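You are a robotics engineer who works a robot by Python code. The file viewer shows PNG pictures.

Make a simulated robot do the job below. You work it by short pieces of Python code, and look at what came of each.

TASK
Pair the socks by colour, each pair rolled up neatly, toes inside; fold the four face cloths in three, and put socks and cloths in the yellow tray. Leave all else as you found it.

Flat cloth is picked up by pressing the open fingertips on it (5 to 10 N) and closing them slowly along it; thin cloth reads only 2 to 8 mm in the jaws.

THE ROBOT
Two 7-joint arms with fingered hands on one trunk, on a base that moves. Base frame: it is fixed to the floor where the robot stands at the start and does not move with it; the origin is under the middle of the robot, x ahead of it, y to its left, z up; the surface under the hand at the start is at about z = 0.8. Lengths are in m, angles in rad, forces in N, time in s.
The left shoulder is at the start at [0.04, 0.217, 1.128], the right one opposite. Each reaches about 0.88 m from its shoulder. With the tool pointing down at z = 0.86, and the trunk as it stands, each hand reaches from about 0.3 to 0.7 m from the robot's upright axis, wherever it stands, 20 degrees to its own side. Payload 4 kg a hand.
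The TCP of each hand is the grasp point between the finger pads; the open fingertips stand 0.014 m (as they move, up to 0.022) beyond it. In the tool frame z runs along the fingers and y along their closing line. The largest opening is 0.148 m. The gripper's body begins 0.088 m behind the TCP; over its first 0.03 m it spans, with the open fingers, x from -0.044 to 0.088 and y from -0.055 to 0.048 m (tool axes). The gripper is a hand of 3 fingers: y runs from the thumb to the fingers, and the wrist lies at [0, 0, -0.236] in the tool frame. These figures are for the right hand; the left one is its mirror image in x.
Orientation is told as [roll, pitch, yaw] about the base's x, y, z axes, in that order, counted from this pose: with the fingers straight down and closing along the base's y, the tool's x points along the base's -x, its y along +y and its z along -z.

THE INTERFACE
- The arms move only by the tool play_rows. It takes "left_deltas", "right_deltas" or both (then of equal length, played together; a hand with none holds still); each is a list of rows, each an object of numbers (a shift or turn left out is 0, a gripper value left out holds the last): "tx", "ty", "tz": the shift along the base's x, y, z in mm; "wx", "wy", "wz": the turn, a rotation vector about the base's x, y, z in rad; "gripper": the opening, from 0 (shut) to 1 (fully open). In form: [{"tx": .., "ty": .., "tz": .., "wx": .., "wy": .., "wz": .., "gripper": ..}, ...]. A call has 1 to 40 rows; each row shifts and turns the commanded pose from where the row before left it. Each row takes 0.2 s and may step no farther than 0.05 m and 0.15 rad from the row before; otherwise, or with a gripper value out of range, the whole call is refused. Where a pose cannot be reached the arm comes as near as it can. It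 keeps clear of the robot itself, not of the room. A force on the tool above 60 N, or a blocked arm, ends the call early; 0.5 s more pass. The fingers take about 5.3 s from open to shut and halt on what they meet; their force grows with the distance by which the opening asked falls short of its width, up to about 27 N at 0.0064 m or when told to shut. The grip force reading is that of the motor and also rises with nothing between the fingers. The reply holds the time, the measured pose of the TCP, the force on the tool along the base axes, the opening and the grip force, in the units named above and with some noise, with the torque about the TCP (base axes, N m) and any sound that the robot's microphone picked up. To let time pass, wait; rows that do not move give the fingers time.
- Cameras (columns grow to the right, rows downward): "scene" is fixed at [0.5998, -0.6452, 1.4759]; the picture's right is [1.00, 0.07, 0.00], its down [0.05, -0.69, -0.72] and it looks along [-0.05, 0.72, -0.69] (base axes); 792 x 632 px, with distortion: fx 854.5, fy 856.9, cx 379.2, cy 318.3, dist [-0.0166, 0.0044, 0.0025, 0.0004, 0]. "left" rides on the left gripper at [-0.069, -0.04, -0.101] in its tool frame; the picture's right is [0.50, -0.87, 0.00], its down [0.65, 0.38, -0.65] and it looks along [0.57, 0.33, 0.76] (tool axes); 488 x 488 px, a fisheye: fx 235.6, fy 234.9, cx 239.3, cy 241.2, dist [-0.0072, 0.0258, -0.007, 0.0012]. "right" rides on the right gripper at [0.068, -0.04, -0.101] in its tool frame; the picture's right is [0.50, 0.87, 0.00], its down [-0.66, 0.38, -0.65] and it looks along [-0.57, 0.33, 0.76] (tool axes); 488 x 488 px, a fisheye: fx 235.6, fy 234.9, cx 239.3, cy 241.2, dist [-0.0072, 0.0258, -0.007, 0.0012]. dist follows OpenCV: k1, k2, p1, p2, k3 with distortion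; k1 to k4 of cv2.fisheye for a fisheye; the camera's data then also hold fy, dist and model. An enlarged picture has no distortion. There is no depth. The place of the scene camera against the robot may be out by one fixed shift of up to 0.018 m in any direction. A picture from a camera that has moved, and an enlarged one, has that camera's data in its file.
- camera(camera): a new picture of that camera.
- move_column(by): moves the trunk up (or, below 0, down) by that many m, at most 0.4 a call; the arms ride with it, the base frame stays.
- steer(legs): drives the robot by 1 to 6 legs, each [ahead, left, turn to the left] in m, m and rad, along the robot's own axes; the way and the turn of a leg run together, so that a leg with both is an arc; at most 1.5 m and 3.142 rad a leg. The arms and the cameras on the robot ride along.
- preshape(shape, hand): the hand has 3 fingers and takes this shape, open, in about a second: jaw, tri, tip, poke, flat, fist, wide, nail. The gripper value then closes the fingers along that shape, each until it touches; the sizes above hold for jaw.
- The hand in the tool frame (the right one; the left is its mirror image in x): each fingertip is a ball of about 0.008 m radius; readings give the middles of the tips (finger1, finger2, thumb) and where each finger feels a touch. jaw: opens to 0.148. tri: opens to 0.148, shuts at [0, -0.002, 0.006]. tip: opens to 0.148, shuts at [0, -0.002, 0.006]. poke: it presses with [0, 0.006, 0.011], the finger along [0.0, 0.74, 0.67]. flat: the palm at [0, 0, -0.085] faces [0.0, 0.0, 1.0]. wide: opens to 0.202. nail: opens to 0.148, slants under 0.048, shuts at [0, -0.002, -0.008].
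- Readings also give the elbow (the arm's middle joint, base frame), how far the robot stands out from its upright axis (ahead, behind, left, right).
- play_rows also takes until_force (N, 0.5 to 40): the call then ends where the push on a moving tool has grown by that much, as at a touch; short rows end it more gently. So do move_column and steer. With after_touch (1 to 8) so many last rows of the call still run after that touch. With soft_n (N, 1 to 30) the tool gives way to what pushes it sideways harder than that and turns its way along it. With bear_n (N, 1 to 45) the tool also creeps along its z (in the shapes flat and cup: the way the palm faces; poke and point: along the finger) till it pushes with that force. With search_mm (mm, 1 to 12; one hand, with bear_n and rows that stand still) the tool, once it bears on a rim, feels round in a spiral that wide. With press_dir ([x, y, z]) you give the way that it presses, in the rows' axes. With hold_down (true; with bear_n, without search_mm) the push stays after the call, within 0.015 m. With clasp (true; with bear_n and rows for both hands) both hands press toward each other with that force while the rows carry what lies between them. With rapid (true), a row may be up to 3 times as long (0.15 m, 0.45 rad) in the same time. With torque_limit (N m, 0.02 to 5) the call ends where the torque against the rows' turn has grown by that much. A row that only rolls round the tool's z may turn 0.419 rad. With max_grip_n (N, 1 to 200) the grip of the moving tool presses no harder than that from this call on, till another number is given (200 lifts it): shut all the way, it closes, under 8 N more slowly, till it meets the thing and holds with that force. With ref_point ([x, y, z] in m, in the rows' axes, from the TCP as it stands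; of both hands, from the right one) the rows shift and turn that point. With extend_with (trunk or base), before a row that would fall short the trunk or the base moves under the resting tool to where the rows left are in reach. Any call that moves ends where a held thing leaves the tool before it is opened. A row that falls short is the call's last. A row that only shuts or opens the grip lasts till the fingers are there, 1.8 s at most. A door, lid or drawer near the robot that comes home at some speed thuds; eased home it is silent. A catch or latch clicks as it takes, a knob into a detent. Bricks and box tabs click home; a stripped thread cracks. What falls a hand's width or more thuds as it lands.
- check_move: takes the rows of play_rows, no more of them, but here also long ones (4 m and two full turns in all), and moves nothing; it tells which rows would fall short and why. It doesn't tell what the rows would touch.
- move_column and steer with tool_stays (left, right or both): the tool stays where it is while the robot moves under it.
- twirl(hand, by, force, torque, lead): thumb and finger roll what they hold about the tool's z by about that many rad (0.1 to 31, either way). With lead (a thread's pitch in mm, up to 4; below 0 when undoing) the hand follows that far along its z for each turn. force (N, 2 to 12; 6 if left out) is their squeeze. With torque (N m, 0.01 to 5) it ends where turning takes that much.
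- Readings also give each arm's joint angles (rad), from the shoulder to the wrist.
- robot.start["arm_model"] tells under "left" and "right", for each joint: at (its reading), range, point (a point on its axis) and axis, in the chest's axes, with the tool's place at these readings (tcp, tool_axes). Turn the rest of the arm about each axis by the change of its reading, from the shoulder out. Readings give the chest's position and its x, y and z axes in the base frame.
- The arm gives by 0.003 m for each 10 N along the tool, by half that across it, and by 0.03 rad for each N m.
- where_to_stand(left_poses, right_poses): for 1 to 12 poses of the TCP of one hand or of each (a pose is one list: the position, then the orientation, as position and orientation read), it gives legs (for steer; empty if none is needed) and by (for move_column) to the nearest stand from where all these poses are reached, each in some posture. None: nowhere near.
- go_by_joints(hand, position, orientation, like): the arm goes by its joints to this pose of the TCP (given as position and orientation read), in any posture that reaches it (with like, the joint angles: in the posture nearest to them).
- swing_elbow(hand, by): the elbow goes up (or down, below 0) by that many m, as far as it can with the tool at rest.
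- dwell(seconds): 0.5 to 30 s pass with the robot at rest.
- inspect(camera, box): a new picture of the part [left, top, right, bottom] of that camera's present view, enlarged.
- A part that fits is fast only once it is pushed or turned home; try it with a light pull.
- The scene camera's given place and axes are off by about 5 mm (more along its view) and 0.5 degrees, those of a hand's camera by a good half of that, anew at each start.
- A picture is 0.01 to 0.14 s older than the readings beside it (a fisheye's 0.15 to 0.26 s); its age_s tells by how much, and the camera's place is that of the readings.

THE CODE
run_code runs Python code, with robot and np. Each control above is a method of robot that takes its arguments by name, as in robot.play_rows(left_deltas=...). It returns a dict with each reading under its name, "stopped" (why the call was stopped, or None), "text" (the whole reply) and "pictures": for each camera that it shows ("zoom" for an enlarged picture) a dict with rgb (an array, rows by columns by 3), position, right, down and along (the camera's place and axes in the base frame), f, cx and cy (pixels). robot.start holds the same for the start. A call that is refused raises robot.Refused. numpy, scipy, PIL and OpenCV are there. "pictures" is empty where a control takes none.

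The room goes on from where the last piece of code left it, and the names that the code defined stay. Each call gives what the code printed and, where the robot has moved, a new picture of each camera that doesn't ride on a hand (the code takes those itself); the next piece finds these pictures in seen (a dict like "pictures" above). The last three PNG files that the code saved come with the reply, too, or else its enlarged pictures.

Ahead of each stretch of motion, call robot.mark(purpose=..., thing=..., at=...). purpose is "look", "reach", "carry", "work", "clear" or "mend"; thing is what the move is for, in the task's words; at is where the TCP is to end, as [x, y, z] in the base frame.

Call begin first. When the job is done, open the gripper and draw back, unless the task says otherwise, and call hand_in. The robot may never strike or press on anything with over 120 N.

Request:
begin()

```text
The code runs in /workdir/runs/start0.
time_s: 0.0
left_position: [0.5649, 0.2512, 0.9999]
left_orientation: [0.0, 0.0, 0.002]
left_force: [0.0, 0.0, 0.0]
left_moment: [0.0, 0.0, 0.0]
left_grip_width: 0.1478
left_gripper_force: 0.1
left_shape: jaw
left_fingertips: [[-0.0702, 0.0406, 0.0065], [0.0709, 0.041, 0.0061], [0.0002, -0.0824, 0.0058]]
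left_joint angles: [1.866, 0.658, -1.721, 1.408, -2.014, 2.005, -1.494]
left_elbow: [0.335, 0.416, 1.213]
right_position: [0.4243, -0.1543, 1.0317]
right_orientation: [0.0, 0.003, 0.002]
right_force: [0.0, 0.0, 0.0]
right_moment: [0.0, 0.0, 0.0]
right_grip_width: 0.1478
right_gripper_force: 0.0
right_shape: jaw
right_fingertips: [[0.0707, 0.041, 0.0063], [-0.071, 0.0401, 0.0067], [0.0005, -0.0815, 0.0064]]
right_joint angles: [1.758, 0.642, -1.335, 1.981, -2.131, 2.302, 2.119]
right_elbow: [0.343, -0.412, 1.192]
trunk travel left (down, up): [-0.299, 0.207]
robot x, y, heading: [-0.0044, 0.0, -0.003]
stands out: [0.66, 0.28, 0.49, 0.48]
chest position: [0.0054, 0.0002, 1.1274]
chest axes: [[1.0, 0.0, -0.0048], [0.0, 1.0, -0.0002], [0.0048, 0.0002, 1.0]]
at 0 s; pictures: scene
```

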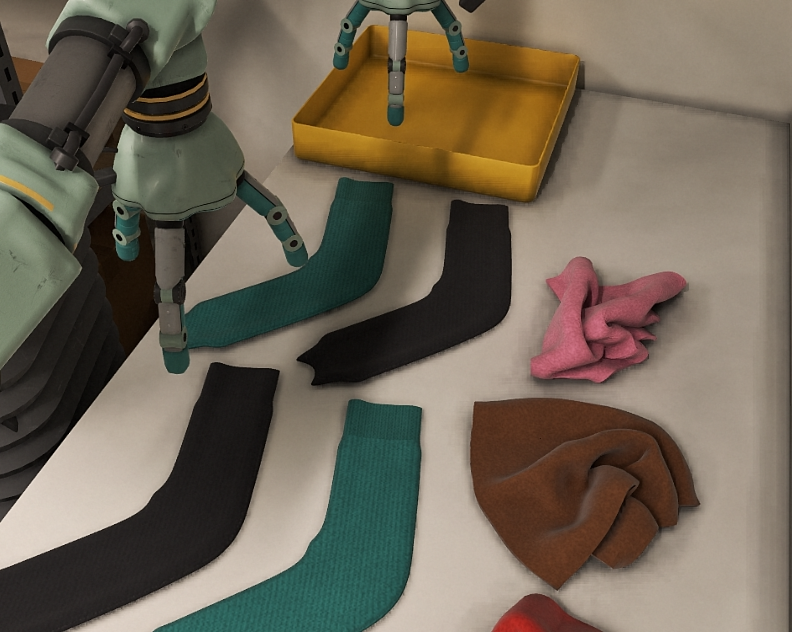

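```python
import os
from PIL import Image
print(robot.start.keys())
print(robot.start['arm_model'])
def save(p,n):
    Image.fromarray(np.asarray(p['rgb']).astype(np.uint8)).save(n)
pl=robot.camera(camera='left')['pictures']['left']
pr=robot.camera(camera='right')['pictures']['right']
for p in (pl,pr,robot.start['pictures']['scene']):
    print({k:v for k,v in p.items() if k!='rgb'})
Image.fromarray(pl['rgb']).resize((976,976),Image.LANCZOS).save('l.png')
Image.fromarray(pr['rgb']).resize((976,976),Image.LANCZOS).save('r.png')
```

```text
dict_keys(['stopped', 'text', 'time_s', 'left_position', 'left_orientation', 'left_force', 'left_moment', 'left_grip_width', 'left_gripper_force', 'left_shape', 'left_fingertips', 'left_joint angles', 'left_elbow', 'right_position', 'right_orientation', 'right_force', 'right_moment', 'right_grip_width', 'right_gripper_force', 'right_shape', 'right_fingertips', 'right_joint angles', 'right_elbow', 'trunk travel left (down, up)', 'robot x, y, heading', 'stands out', 'chest position', 'chest axes', 'pictures', 'arm_model'])
{'left': {'at': [1.86611, 0.65747, -1.72159, 1.40866, -2.01359, 2.00556, -1.49348], 'range': [[-1.15192, 2.96706], [-0.40143, 2.56563], [-2.56563, 2.56563], [0.03491, 2.51327], [-2.86234, 2.86234], [-2.86234, 2.86234], [-3.00197, 3.00197]], 'point': [[0.0346, 0.1462, 0.001], [0.0346, 0.2163, 0.001], [0.1174, 0.2833, 0.0267], [0.3294, 0.416, 0.0876], [0.4142, 0.378, 0.1008], [0.5531, 0.2508, 0.1145], [0.5536, 0.2508, 0.0595]], 'axis': [[0.0, -1.0, -0.0002], [-0.2957, -0.0002, 0.9553], [-0.7561, -0.6111, -0.2342], [0.2046, 0.1191, -0.9716], [-0.7355, 0.6737, -0.0723], [0.0616, 0.8634, 0.5007], [-0.009, 0.0001, 1.0]], 'slides': [False, False, False, False, False, False, False], 'tcp': [0.5553, 0.2507, -0.1212], 'tool_axes':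 [[-1.0, -0.001, -0.009], [-0.001, 1.0, -0.0001], [0.009, -0.0001, -1.0]]}, 'right': {'at': [1.75685, 0.64228, -1.33483, 1.98008, -2.13105, 2.30226, 2.11848], 'range': [[-1.15192, 2.96706], [-0.40143, 2.56563], [-2.56563, 2.56563], [0.03491, 2.51327], [-2.86234, 2.86234], [-2.86234, 2.86234], [-3.00197, 3.00197]], 'point': [[0.0346, -0.1467, 0.001], [0.0346, -0.2168, 0.0009], [0.1207, -0.2825, 0.0176], [0.3376, -0.4122, 0.0666], [0.3808, -0.3348, 0.0972], [0.4131, -0.1548, 0.1448], [0.4134, -0.1548, 0.0898]], 'axis': [[0.0, -1.0, -0.0002], [0.1896, 0.0002, -0.9819], [0.7862, -0.5991, 0.1517], [-0.3219, -0.1874, 0.928], [0.1711, 0.9526, 0.2517], [-0.4493, 0.7386, -0.5026], [0.0055, 0.0001, -1.0]], 'slides': [False, False, False, False, False, False, False], 'tcp': [0.4144, -0.1548, -0.0909], 'tool_axes': [[-1.0, -0.0016, -0.0055], [-0.0016, 1.0, 0.0001], [0.0055, 0.0001, -1.0]]}}
{'position': array([0.6321, 0.2114, 1.1018]), 'right': array([-4.993e-01, -8.664e-01,  6.000e-04]), 'down': array([-0.6544,  0.3777,  0.6551]), 'along': array([-0.5677,  0.3267, -0.7556]), 'f': 235.6, 'cx': 239.3, 'cy': 241.2, 'fy': 234.9, 'dist': array([-0.0072,  0.0258, -0.007 ,  0.0012]), 'model': 'fisheye', 'age_s': 0.215}
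{'position': array([ 0.3561, -0.1946,  1.1334]), 'right': array([-0.5012,  0.8654,  0.0031]), 'down': array([0.6582, 0.3789, 0.6506]), 'along': array([ 0.5618,  0.3281, -0.7594]), 'f': 235.6, 'cx': 239.3, 'cy': 241.2, 'fy': 234.9, 'dist': array([-0.0072,  0.0258, -0.007 ,  0.0012]), 'model': 'fisheye', 'age_s': 0.18}
{'position': array([ 0.5998, -0.6452,  1.4759]), 'right': array([0.9977, 0.0681, 0.    ]), 'down': array([ 0.047 , -0.688 , -0.7242]), 'along': array([-0.0493,  0.7225, -0.6896]), 'f': 854.5, 'cx': 379.2, 'cy': 318.3, 'fy': 856.9, 'dist': array([-0.0166,  0.0044,  0.0025,  0.0004,  0.    ]), 'model': 'radial', 'age_s': 0.096}
at 0 s; pictures: l.png, r.png
```

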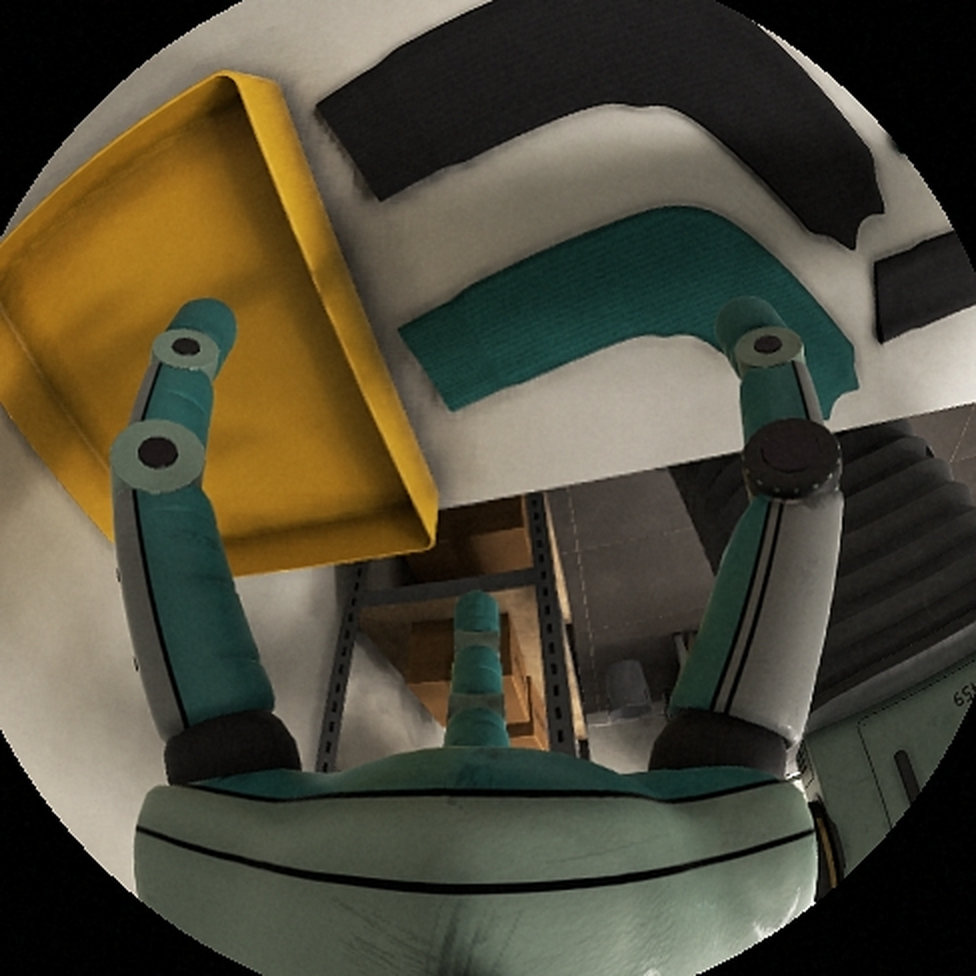

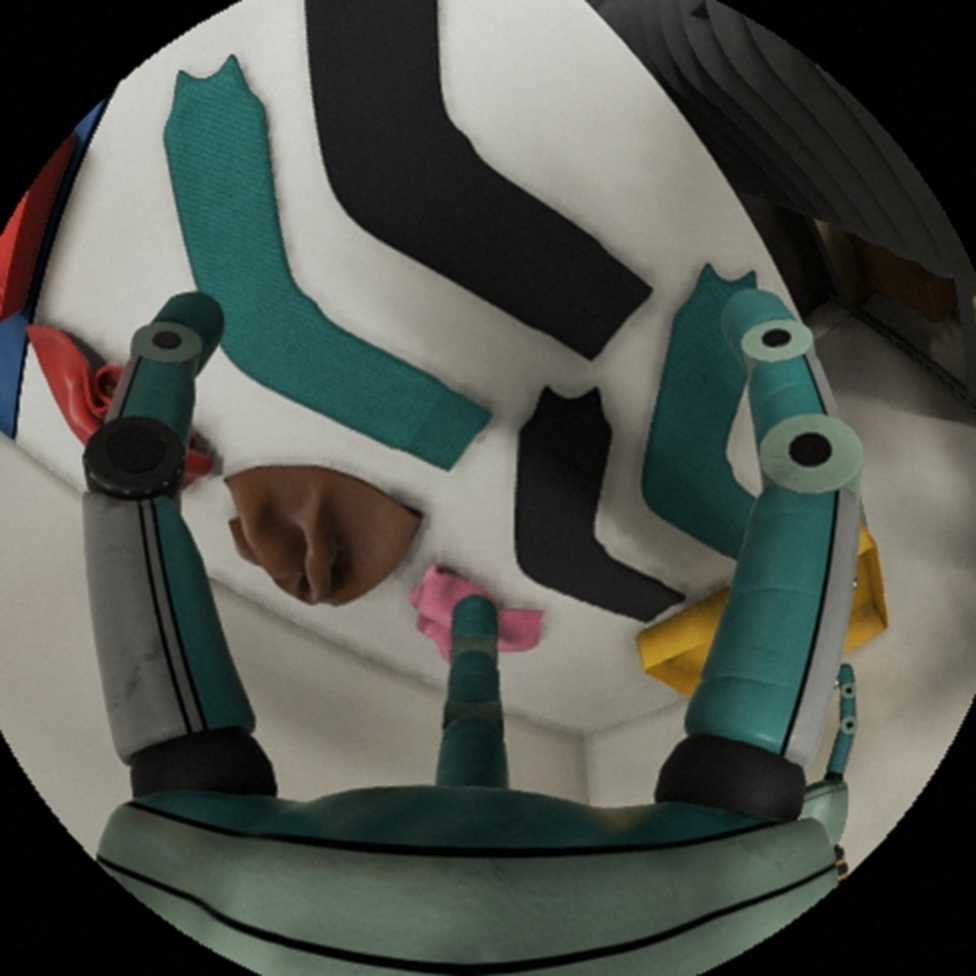

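```python
import cv2
def proj(p,P):
    P=np.asarray(P,float); sh=P.shape[:-1]
    d=P.reshape(-1,3)-np.asarray(p['position'])
    X=d@np.asarray(p['right']);Y=d@np.asarray(p['down']);Z=d@np.asarray(p['along'])
    fx=p['f'];fy=p.get('fy',fx);m=p.get('model');k=p.get('dist')
    if m=='fisheye':
        r=np.hypot(X,Y);th=np.arctan2(r,Z)
        td=th*(1+k[0]*th**2+k[1]*th**4+k[2]*th**6+k[3]*th**8)
        x=X/np.maximum(r,1e-9)*td;y=Y/np.maximum(r,1e-9)*td
        bad=th>1.25
    else:
        x=X/Z;y=Y/Z;bad=Z<0.01
        if k is not None:
            r2=x*x+y*y;rad=1+k[0]*r2+k[1]*r2**2+k[4]*r2**3
            x,y=x*rad+2*k[2]*x*y+k[3]*(r2+2*x*x),y*rad+k[2]*(r2+2*y*y)+2*k[3]*x*y
    u=fx*x+p['cx'];v=fy*y+p['cy']
    u[bad]=-1e4;v[bad]=-1e4
    return np.stack([u,v],-1).reshape(sh+(2,))
def ray(p,u,v):
    fx=p['f'];fy=p.get('fy',fx);m=p.get('model');k=p.get('dist')
    x=(u-p['cx'])/fx;y=(v-p['cy'])/fy
    if m=='fisheye':
        td=np.hypot(x,y);th=td
        for i in range(20): th=td/(1+k[0]*th**2+k[1]*th**4+k[2]*th**6+k[3]*th**8)
        d=np.array([x/td*np.sin(th),y/td*np.sin(th),np.cos(th)])
    else:
        if k is not None:
            x0,y0=x,y
            for i in range(20):
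                r2=x*x+y*y;rad=1+k[0]*r2+k[1]*r2**2+k[4]*r2**3
                x,y=(x0-2*k[2]*x*y-k[3]*(r2+2*x*x))/rad,(y0-k[2]*(r2+2*y*y)-2*k[3]*x*y)/rad
        d=np.array([x,y,1.])
    w=d[0]*np.asarray(p['right'])+d[1]*np.asarray(p['down'])+d[2]*np.asarray(p['along'])
    return w/np.linalg.norm(w)
def onz(p,u,v,z=0.8):
    w=ray(p,u,v);o=np.asarray(p['position']);return o+w*(z-o[2])/w[2]
def tri(*obs):
    A=np.zeros((3,3));b=np.zeros(3)
    for p,u,v in obs:
        w=ray(p,u,v);M=np.eye(3)-np.outer(w,w);A+=M;b+=M@np.asarray(p['position'])
    X=np.linalg.solve(A,b)
    return X,[np.linalg.norm(np.cross(X-np.asarray(p['position']),ray(p,u,v))) for p,u,v in obs]
def ortho(p,xr=(0.2,1.1),yr=(-0.8,0.6),z=0.8,s=1000,name=None,grid=0.1,gain=1.0,gam=1.0):
    # picture: right = +x, up = +y
    xs=np.arange(xr[0],xr[1],1/s);ys=np.arange(yr[1],yr[0],-1/s)
    XX,YY=np.meshgrid(xs,ys)
    uv=proj(p,np.stack([XX,YY,np.full_like(XX,z)],-1)).astype(np.float32)
    im=cv2.remap(np.ascontiguousarray(p['rgb']),uv[...,0],uv[...,1],cv2.INTER_CUBIC)
    im=np.clip(255*(im/255.*gain)**gam,0,255).astype(np.uint8)
    if grid:
        ov=im.copy()
        for gx in np.arange(np.ceil(xr[0]/grid-1e-6)*grid,xr[1],grid):
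            u=int(round((gx-xr[0])*s));cv2.line(ov,(u,0),(u,im.shape[0]),(0,255,255),1)
        for gy in np.arange(np.ceil(yr[0]/grid-1e-6)*grid,yr[1],grid):
            v=int(round((yr[1]-gy)*s));cv2.line(ov,(0,v),(im.shape[1],v),(0,255,255),1)
        im=cv2.addWeighted(ov,0.35,im,0.65,0)
        for gx in np.arange(np.ceil(xr[0]/grid-1e-6)*grid,xr[1],grid):
            u=int(round((gx-xr[0])*s));cv2.putText(im,'%.2f'%gx,(u+2,12),0,0.4,(255,255,0),1)
        for gy in np.arange(np.ceil(yr[0]/grid-1e-6)*grid,yr[1],grid):
            v=int(round((yr[1]-gy)*s));cv2.putText(im,'%.2f'%gy,(2,v-2),0,0.4,(255,255,0),1)
    if name: Image.fromarray(im).save(name)
    return im
ps=robot.start['pictures']['scene']
ortho(ps,name='a.png',s=800);ortho(pr,name='b.png',s=800,yr=(-1.0,0.6));ortho(pl,name='c.png',s=800)
```

```text
at 0 s; pictures: a.png, b.png, c.png
```

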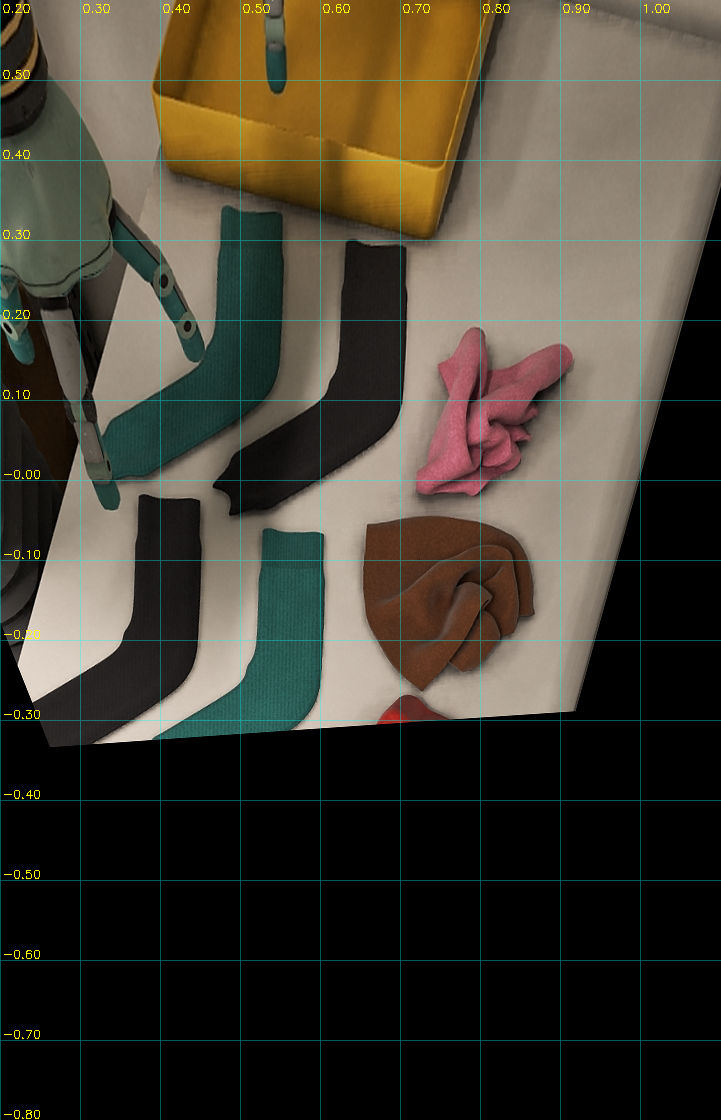

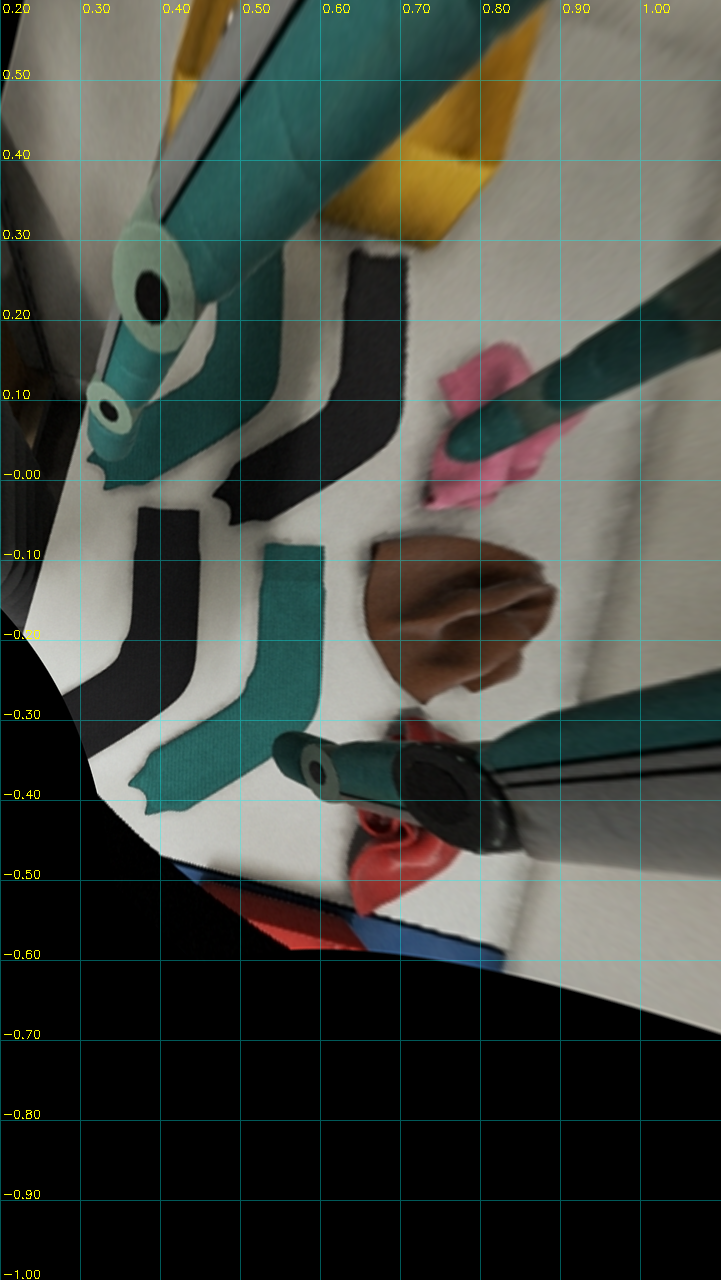

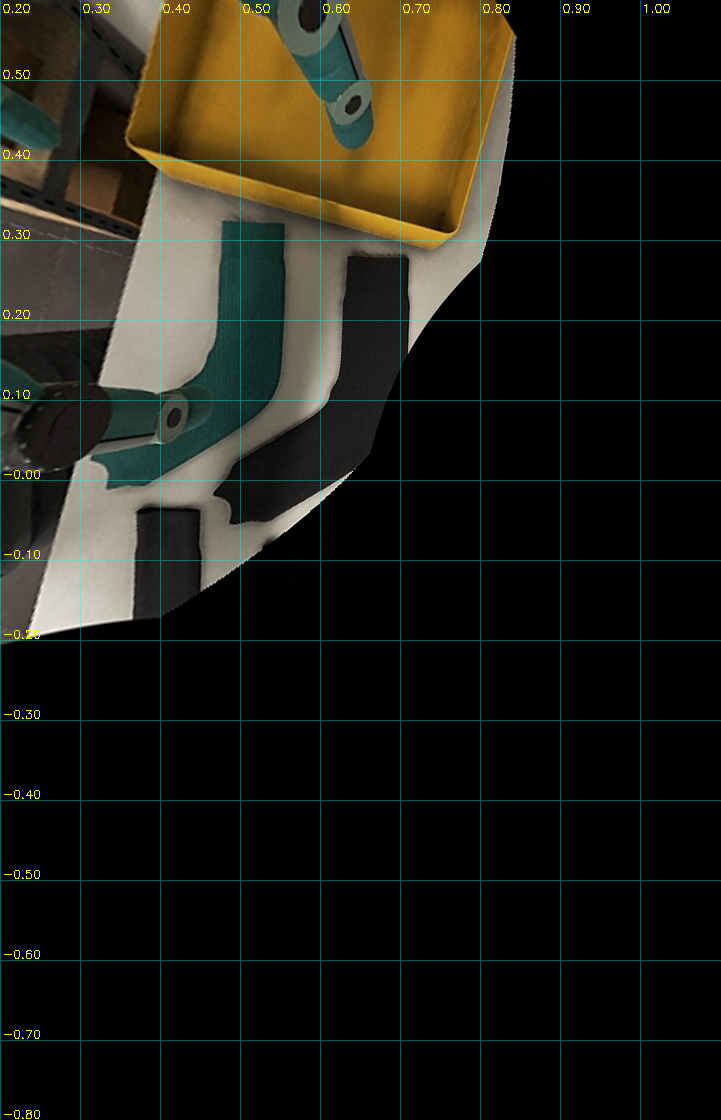

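```python
z1=robot.inspect(camera='right',box=[0,30,150,260])['pictures']['zoom']
z2=robot.inspect(camera='scene',box=[450,380,720,632])['pictures']['zoom']
z3=robot.inspect(camera='scene',box=[510,230,710,400])['pictures']['zoom']
print({k:(v if k!='rgb' else v.shape) for k,v in z1.items()})
print({k:(v if k!='rgb' else v.shape) for k,v in z2.items()})
save(z1,'a.png');save(z2,'b.png');save(z3,'c.png')
```

```text
{'position': array([ 0.3561, -0.1946,  1.1334]), 'right': array([-0.5012,  0.8654,  0.0031]), 'down': array([0.6582, 0.3789, 0.6506]), 'along': array([ 0.5618,  0.3281, -0.7594]), 'f': 215.1, 'cx': 461.1, 'cy': 461.1, 'age_s': 0.18, 'rgb': (488, 488, 3)}
{'position': array([ 0.5998, -0.6452,  1.4759]), 'right': array([0.9977, 0.0681, 0.    ]), 'down': array([ 0.047 , -0.688 , -0.7242]), 'along': array([-0.0493,  0.7225, -0.6896]), 'f': 2146.8, 'cx': -122.0, 'cy': -154.0, 'age_s': 0.096, 'rgb': (632, 792, 3)}
at 0 s; pictures: a.png, b.png, c.png
```

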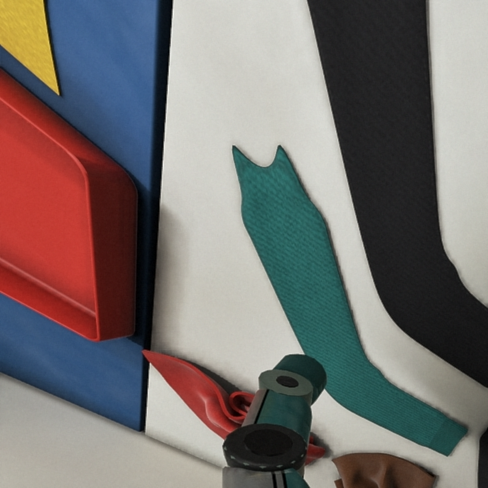

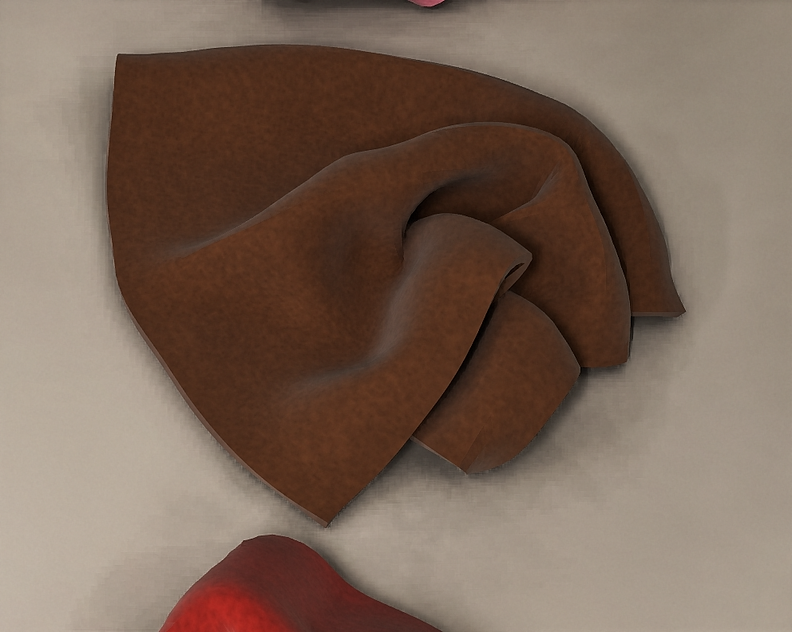

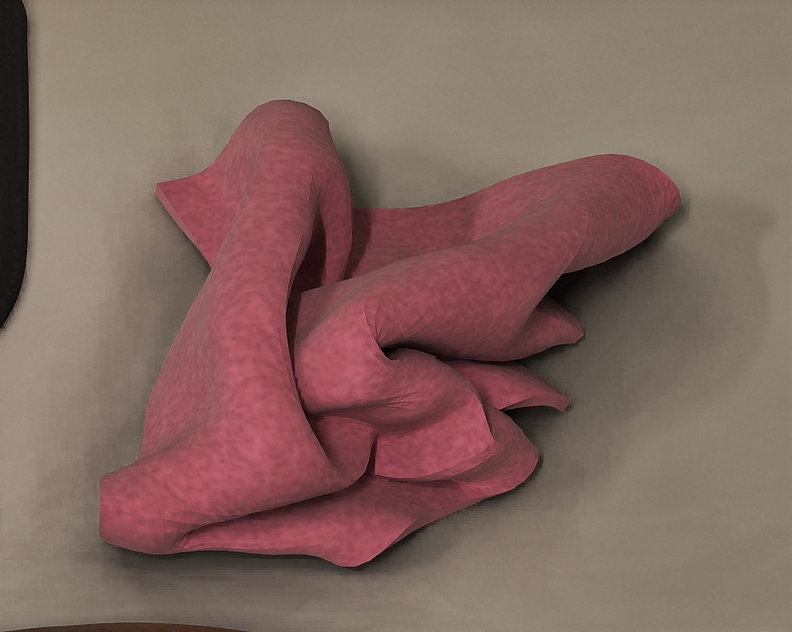

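```python
z1=robot.inspect(camera='right',box=[0,0,120,120])['pictures']['zoom']
z2=robot.inspect(camera='right',box=[0,0,488,488])['pictures']['zoom']
z3=robot.inspect(camera='right',box=[0,0,244,244])['pictures']['zoom']
for z in (z1,z2,z3):print({k:(v if k!='rgb' else v.shape) for k,v in z.items()})
save(z1,'a.png');save(z2,'b.png');save(z3,'c.png')
```

```text
{'position': array([ 0.3561, -0.1946,  1.1334]), 'right': array([-0.5012,  0.8654,  0.0031]), 'down': array([0.6582, 0.3789, 0.6506]), 'along': array([ 0.5618,  0.3281, -0.7594]), 'f': 319.3, 'cx': 684.6, 'cy': 684.6, 'age_s': 0.18, 'rgb': (488, 488, 3)}
{'position': array([ 0.3561, -0.1946,  1.1334]), 'right': array([-0.5012,  0.8654,  0.0031]), 'down': array([0.6582, 0.3789, 0.6506]), 'along': array([ 0.5618,  0.3281, -0.7594]), 'f': 113.8, 'cx': 243.8, 'cy': 243.8, 'age_s': 0.18, 'rgb': (488, 488, 3)}
{'position': array([ 0.3561, -0.1946,  1.1334]), 'right': array([-0.5012,  0.8654,  0.0031]), 'down': array([0.6582, 0.3789, 0.6506]), 'along': array([ 0.5618,  0.3281, -0.7594]), 'f': 224.3, 'cx': 480.8, 'cy': 480.8, 'age_s': 0.18, 'rgb': (488, 488, 3)}
at 0 s; pictures: a.png, b.png, c.png
```

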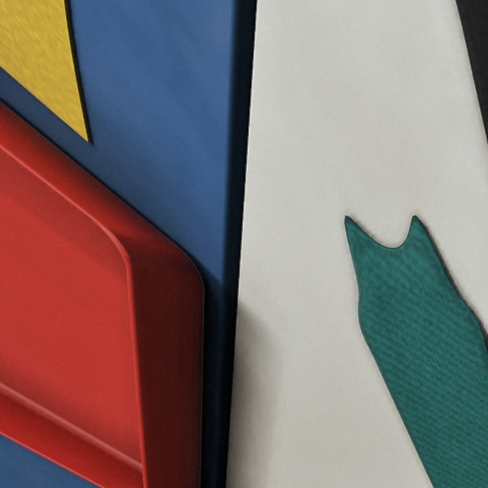

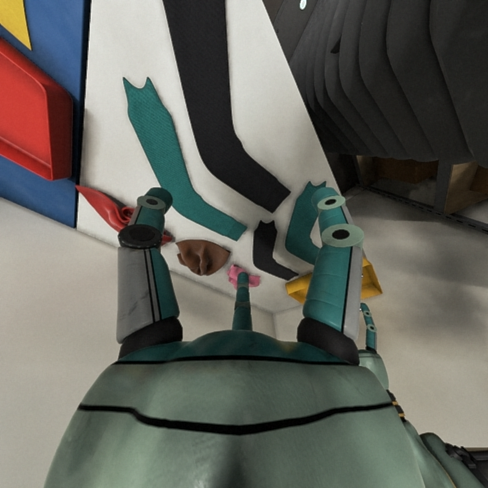

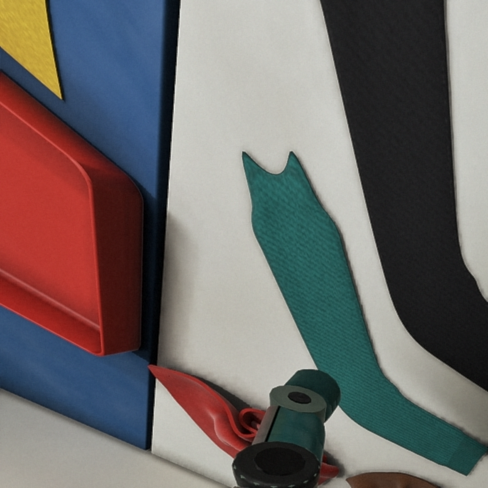

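```python
ortho(z3,name='a.png',s=900,xr=(-0.1,1.0),yr=(-1.1,0.1))
z4=robot.inspect(camera='right',box=[244,0,488,244])['pictures']['zoom']
z5=robot.inspect(camera='left',box=[0,0,488,488])['pictures']['zoom']
Image.fromarray(z5['rgb']).resize((976,976),Image.LANCZOS).save('c.png')
save(z4,'b.png')
```

```text
at 0 s; pictures: a.png, c.png, b.png
```

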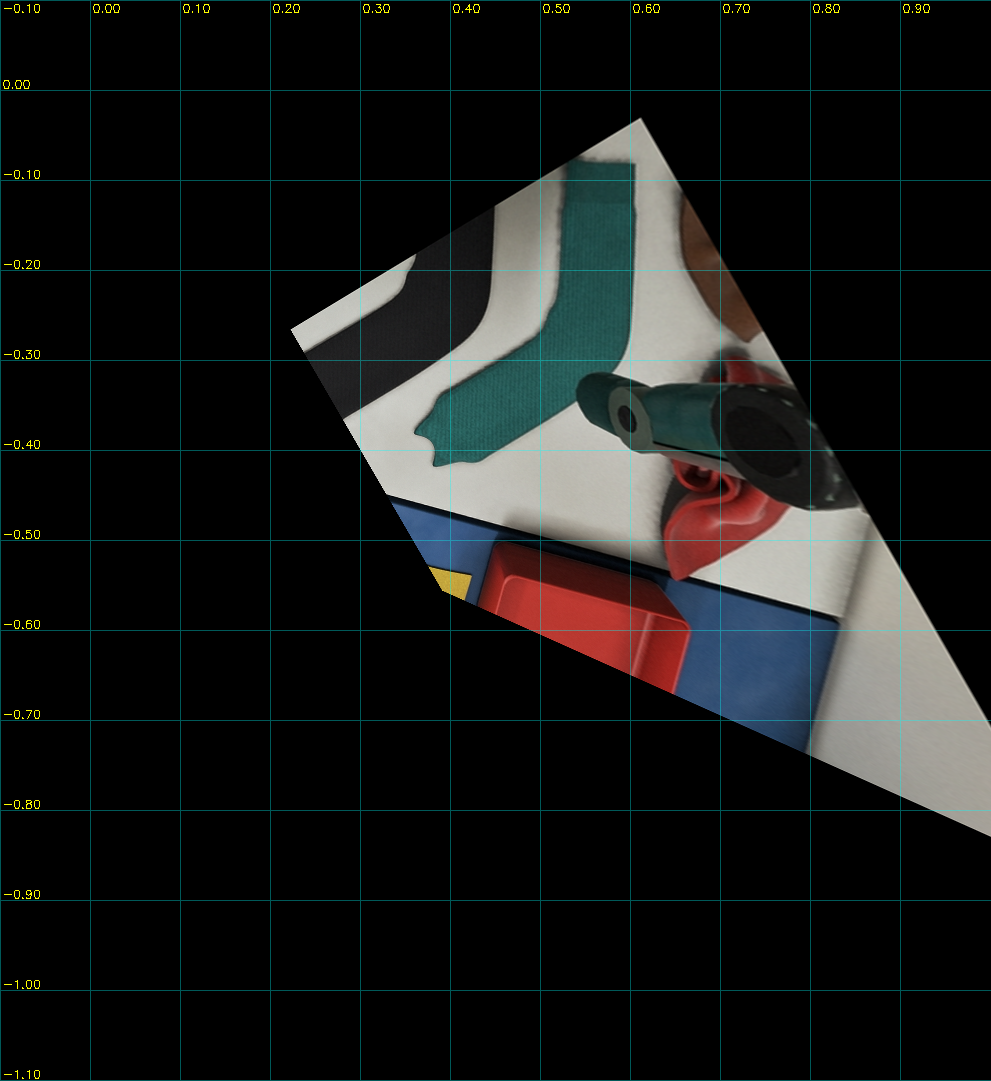

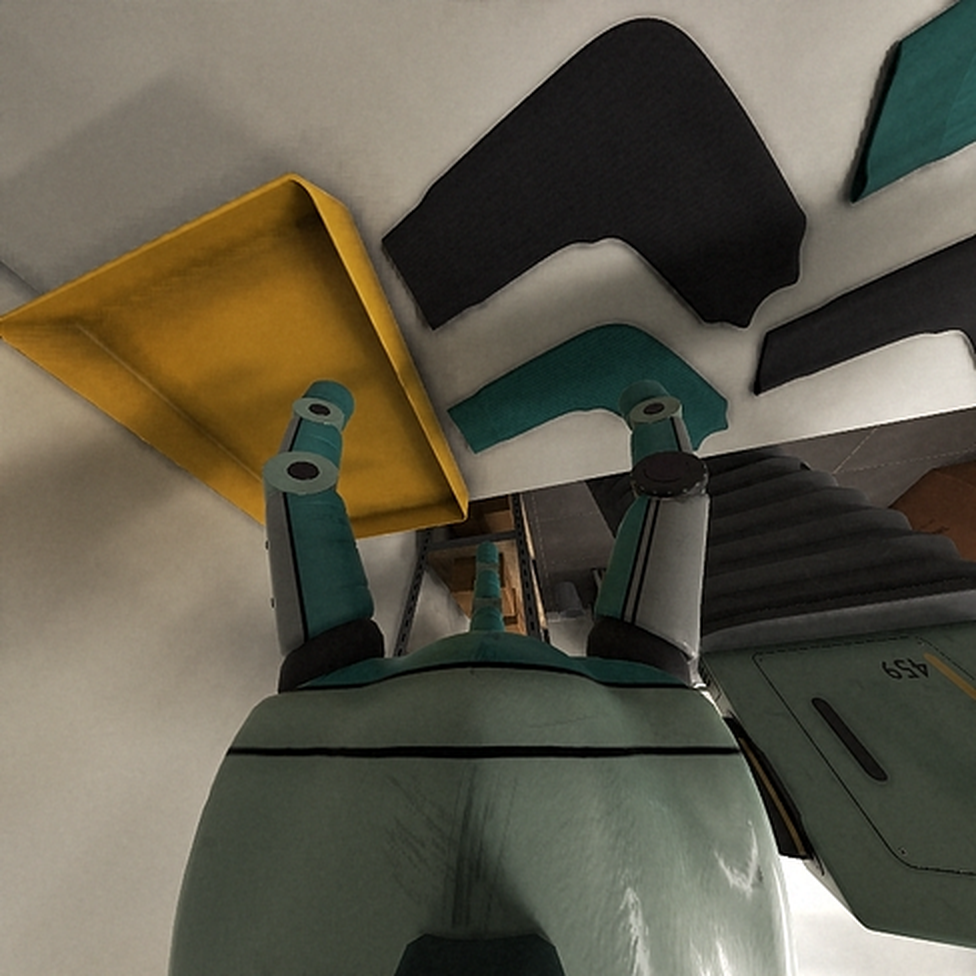

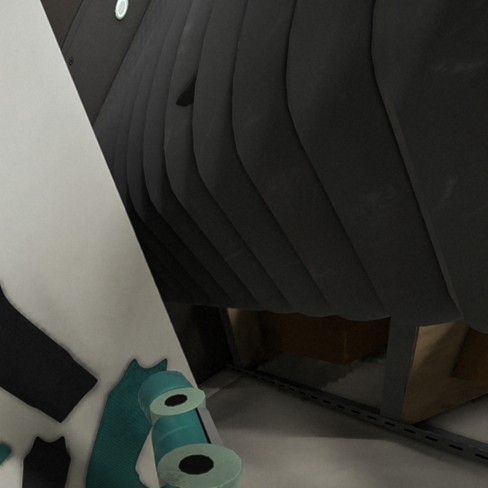

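```python
z1=robot.inspect(camera='scene',box=[280,290,420,400])['pictures']['zoom']
z2=robot.inspect(camera='scene',box=[190,340,440,480])['pictures']['zoom']
z3=robot.inspect(camera='scene',box=[270,0,610,260])['pictures']['zoom']
def gam(z,n,g=0.55):
    Image.fromarray((255*(z['rgb']/255.)**g).astype(np.uint8)).save(n)
gam(z1,'a.png');gam(z2,'b.png');gam(z3,'c.png',0.8)
print([m for m in dir(robot) if not m.startswith('_')])
```

```text
['Refused', 'start']
at 0 s; pictures: a.png, b.png, c.png
```

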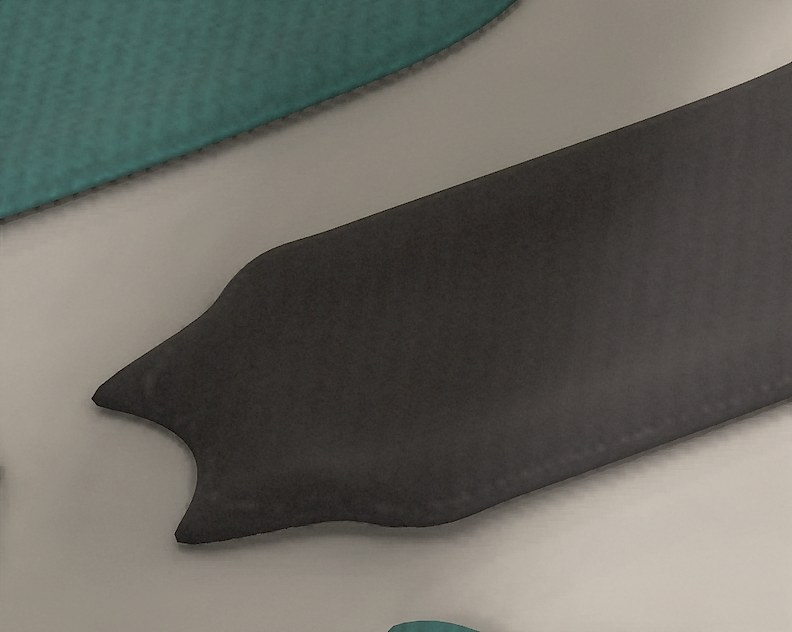

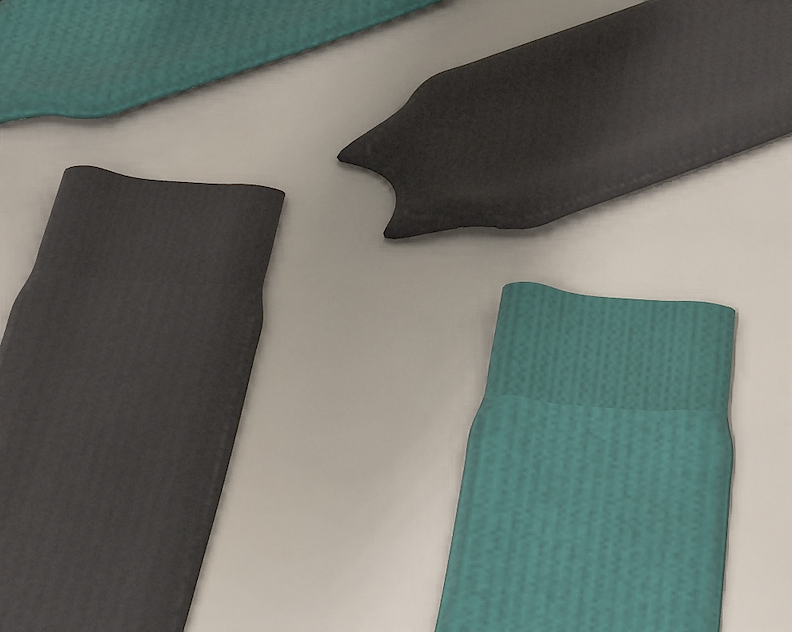

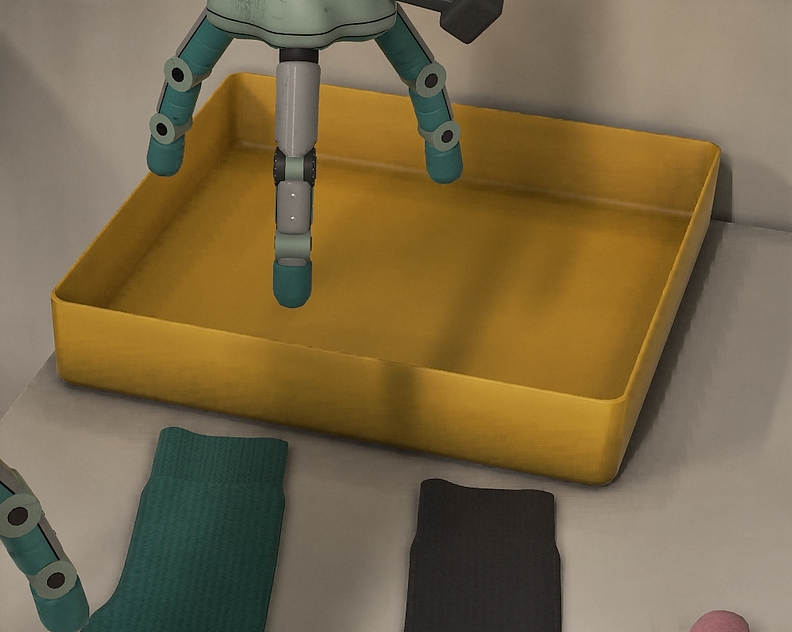

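```python
from scipy.spatial.transform import Rotation as Rot
R0=np.array([[-1,0,0],[0,1,0],[0,0,-1.]])
def Rof(o): return Rot.from_euler('xyz',o).as_matrix()@R0
def tips(r,h):
    return np.asarray(r[h+'_position'])+np.asarray(r[h+'_fingertips'])@Rof(r[h+'_orientation']).T
st=robot.start
T=np.vstack([tips(st,'left'),tips(st,'right')])
print(T, proj(ps,T))
za=robot.inspect(camera='scene',box=[320,20,490,140])['pictures']['zoom']
zb=robot.inspect(camera='scene',box=[100,200,330,390])['pictures']['zoom']
for z,n in ((za,'a.png'),(zb,'b.png')):
    im=np.ascontiguousarray(z['rgb']).copy()
    for t in T:
        uv=proj(z,t[None])[0]; d=(t-z['position'])@z['along']
        cv2.circle(im,(int(uv[0]),int(uv[1])),int(z['f']*0.008/d),(255,0,0),1)
    print(proj(z,T))
    Image.fromarray(im).save(n)
```

```text
[[ 0.63501866  0.29194032  0.9934    ]
 [ 0.49391814  0.29205812  0.9938    ]
 [ 0.5648648   0.16879976  0.9941    ]
 [ 0.35349956 -0.11344152  1.02561213]
 [ 0.49519924 -0.11405812  1.02478703]
 [ 0.4239438  -0.23580088  1.02530153]] [[462.86937484  69.59867245]
 [344.13002249  65.36625542]
 [398.25012313 121.09984283]
 [126.48121941 256.40799909]
 [296.0149587  264.93212968]
 [174.4277254  369.07516044]]
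[[ 665.23905322  268.06968475]
 [ 112.635976    248.4104759 ]
 [ 364.49279909  508.30409775]
 [-899.33515758 1135.27213784]
 [-110.2669565  1175.96304188]
 [-675.16626064 1657.76021466]]
[[1222.94836468 -433.91825821]
 [ 826.64114924 -448.01714155]
 [1007.26387894 -261.63070645]
 [ 100.89154958  188.00840774]
 [ 666.78311707  217.19047266]
 [ 261.65748629  562.71821911]]
at 0 s; pictures: a.png, b.png
```

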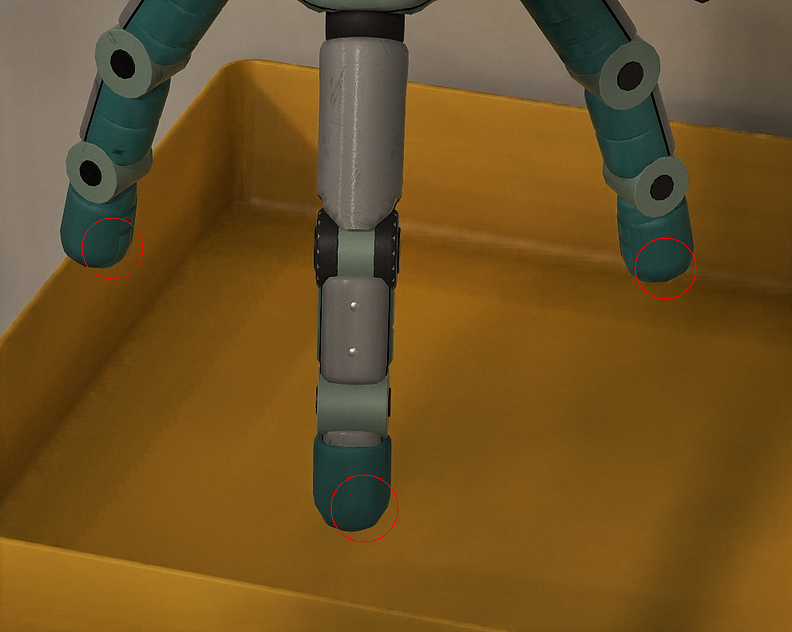

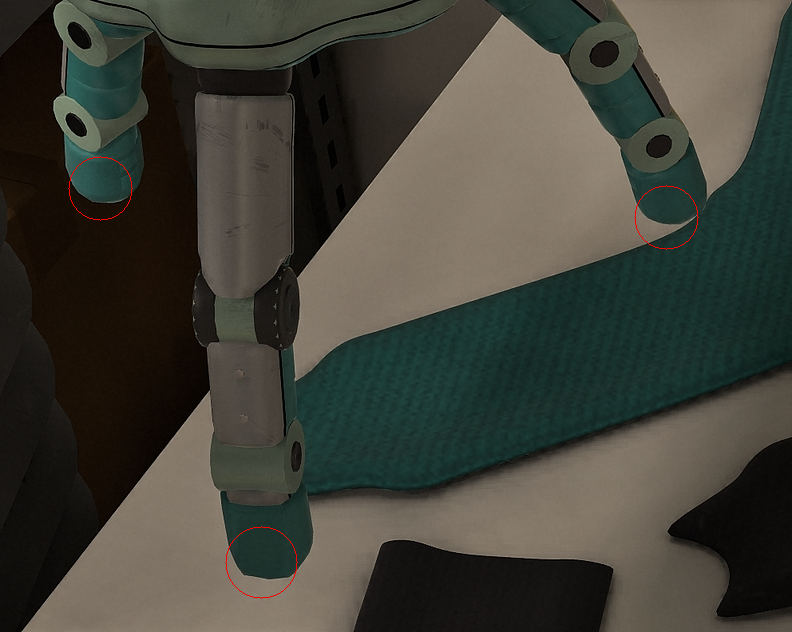

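```python
from scipy.optimize import least_squares
h=lambda u,v:((u+0.5)/2-0.5,(v+0.5)/2-0.5)
pairs={'bBc1':((881,343),(653,290)),'bBc2':((875,263),(593,359)),'bAh1':((884,212),(546,388)),'bAh2':((854,249),(596,387)),'tAh1':((859,386),(708,263)),'tAh2':((828,419),(753,270))}
for k,(a,b) in pairs.items():
    print(k,tri((pl,*h(*a)),(pr,*h(*b))))
# scene observations
obs=[(za,(656,251),T[0]),(za,(96,236),T[1]),(za,(352,497),T[2]),(zb,(104,171),T[3]),(zb,(667,194),T[4]),(zb,(264,542),T[5])]
P={k:tri((pl,*h(*a)),(pr,*h(*b)))[0] for k,(a,b) in pairs.items()}
obs+=[(z2,(66,167),P['bBc1']),(z2,(285,191),P['bBc2']),(z2,(337,157),P['bAh2']),(z2,(385,238),P['bAh1'])]
obs+=[(z2,(735,309),onz(pr,*h(450,470),0.803)),(z3,(288,440),onz(pl,*h(398,329),0.803)),(z3,(554,492),onz(pl,*h(315,106),0.803))]
def corr(p,x):
    q=dict(p);R=Rot.from_rotvec(x[3:]).as_matrix()
    q['position']=np.asarray(p['position'])+x[:3]
    for k in('right','down','along'):q[k]=R@np.asarray(p[k])
    return q
def res(x):
    r=[]
    for z,uv,X in obs:
        q=corr(z,x);r+=list((proj(q,X[None])[0]-uv)/z['f']*np.linalg.norm(X-z['position'])/0.0015)
    return np.r_[r,x[:3]/0.012,x[3:]/0.009]
sol=least_squares(res,np.zeros(6));print(sol.x,np.round(sol.fun,1))
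SC=sol.x
def S(p): return corr(p,SC)
```

```text
bBc1 (array([ 0.37353332, -0.0358601 ,  0.80411184]), [np.float64(0.0007999617900998131), np.float64(0.0007999617900999288)])
bBc2 (array([ 0.4471369 , -0.03783205,  0.79973325]), [np.float64(0.0009978137012084548), np.float64(0.0009978137012084814)])
bAh1 (array([ 0.48748242, -0.05440791,  0.80038622]), [np.float64(0.0004252572506574286), np.float64(0.0004252572506574082)])
bAh2 (array([ 0.46578068, -0.01881005,  0.79856021]), [np.float64(4.675601839771034e-05), np.float64(4.675601839777709e-05)])
tAh1 (array([ 0.33085922, -0.01208811,  0.7987455 ]), [np.float64(0.0024410385937539206), np.float64(0.0024410385937539848)])
tAh2 (array([0.30867654, 0.02480039, 0.7975573 ]), [np.float64(0.0013318072133989946), np.float64(0.0013318072133991373)])
[ 0.00552823 -0.01304948  0.00405409 -0.0019191   0.01028204 -0.00281561] [-0.7 -0.5  1.8 -0.2  0.5 -1.4  1.2  0.1 -0.2  0.1  1.  -1.2 -0.4  2.
 -1.7  1.4  0.5  1.   0.8 -0.2 -3.   0.2  0.5 -0.  -0.3 -1.1  0.5 -1.1
  0.3 -0.2  1.1 -0.3]
at 0 s; pictures: none, as the robot has not moved
```

```python
ps=robot.camera(camera='scene')['pictures']['scene']
ortho(S(ps),xr=(0.15,1.0),yr=(-0.4,0.45),z=0.802,s=1300,name='a.png',grid=0.05,gam=0.7)
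ortho(pr,xr=(0.15,0.9),yr=(-0.55,0.1),z=0.802,s=1300,name='b.png',grid=0.05,gam=0.7)
# tray
q=S(z3)
for nm,uv in dict(nearL=(53,299),nearR=(626,402),farR=(722,146),farL=(226,72)).items():
    print(nm,[np.round(onz(q,*uv,z),3) for z in (0.86,0.87)])
print('base',onz(q,60,383),onz(q,613,485))
print(tri((q,53,299),(pl,*h(436,549))),tri((q,626,402),(pl,*h(226,72))))
```

```text
nearL [array([0.411, 0.376, 0.86 ]), array([0.414, 0.359, 0.87 ])]
nearR [array([0.744, 0.283, 0.86 ]), array([0.742, 0.267, 0.87 ])]
farR [array([0.829, 0.59 , 0.86 ]), array([0.825, 0.57 , 0.87 ])]
farL [array([0.491, 0.687, 0.86 ]), array([0.493, 0.665, 0.87 ])]
base [0.40988383 0.37739636 0.8       ] [0.74401778 0.2876675  0.8       ]
(array([0.40945018, 0.37828333, 0.85984526]), [np.float64(0.0014044998976624776), np.float64(0.0014044998976625496)]) (array([0.74493619, 0.29259902, 0.85308769]), [np.float64(0.0006482673383376994), np.float64(0.0006482673383380776)])
at 0 s; pictures: a.png, b.png
```

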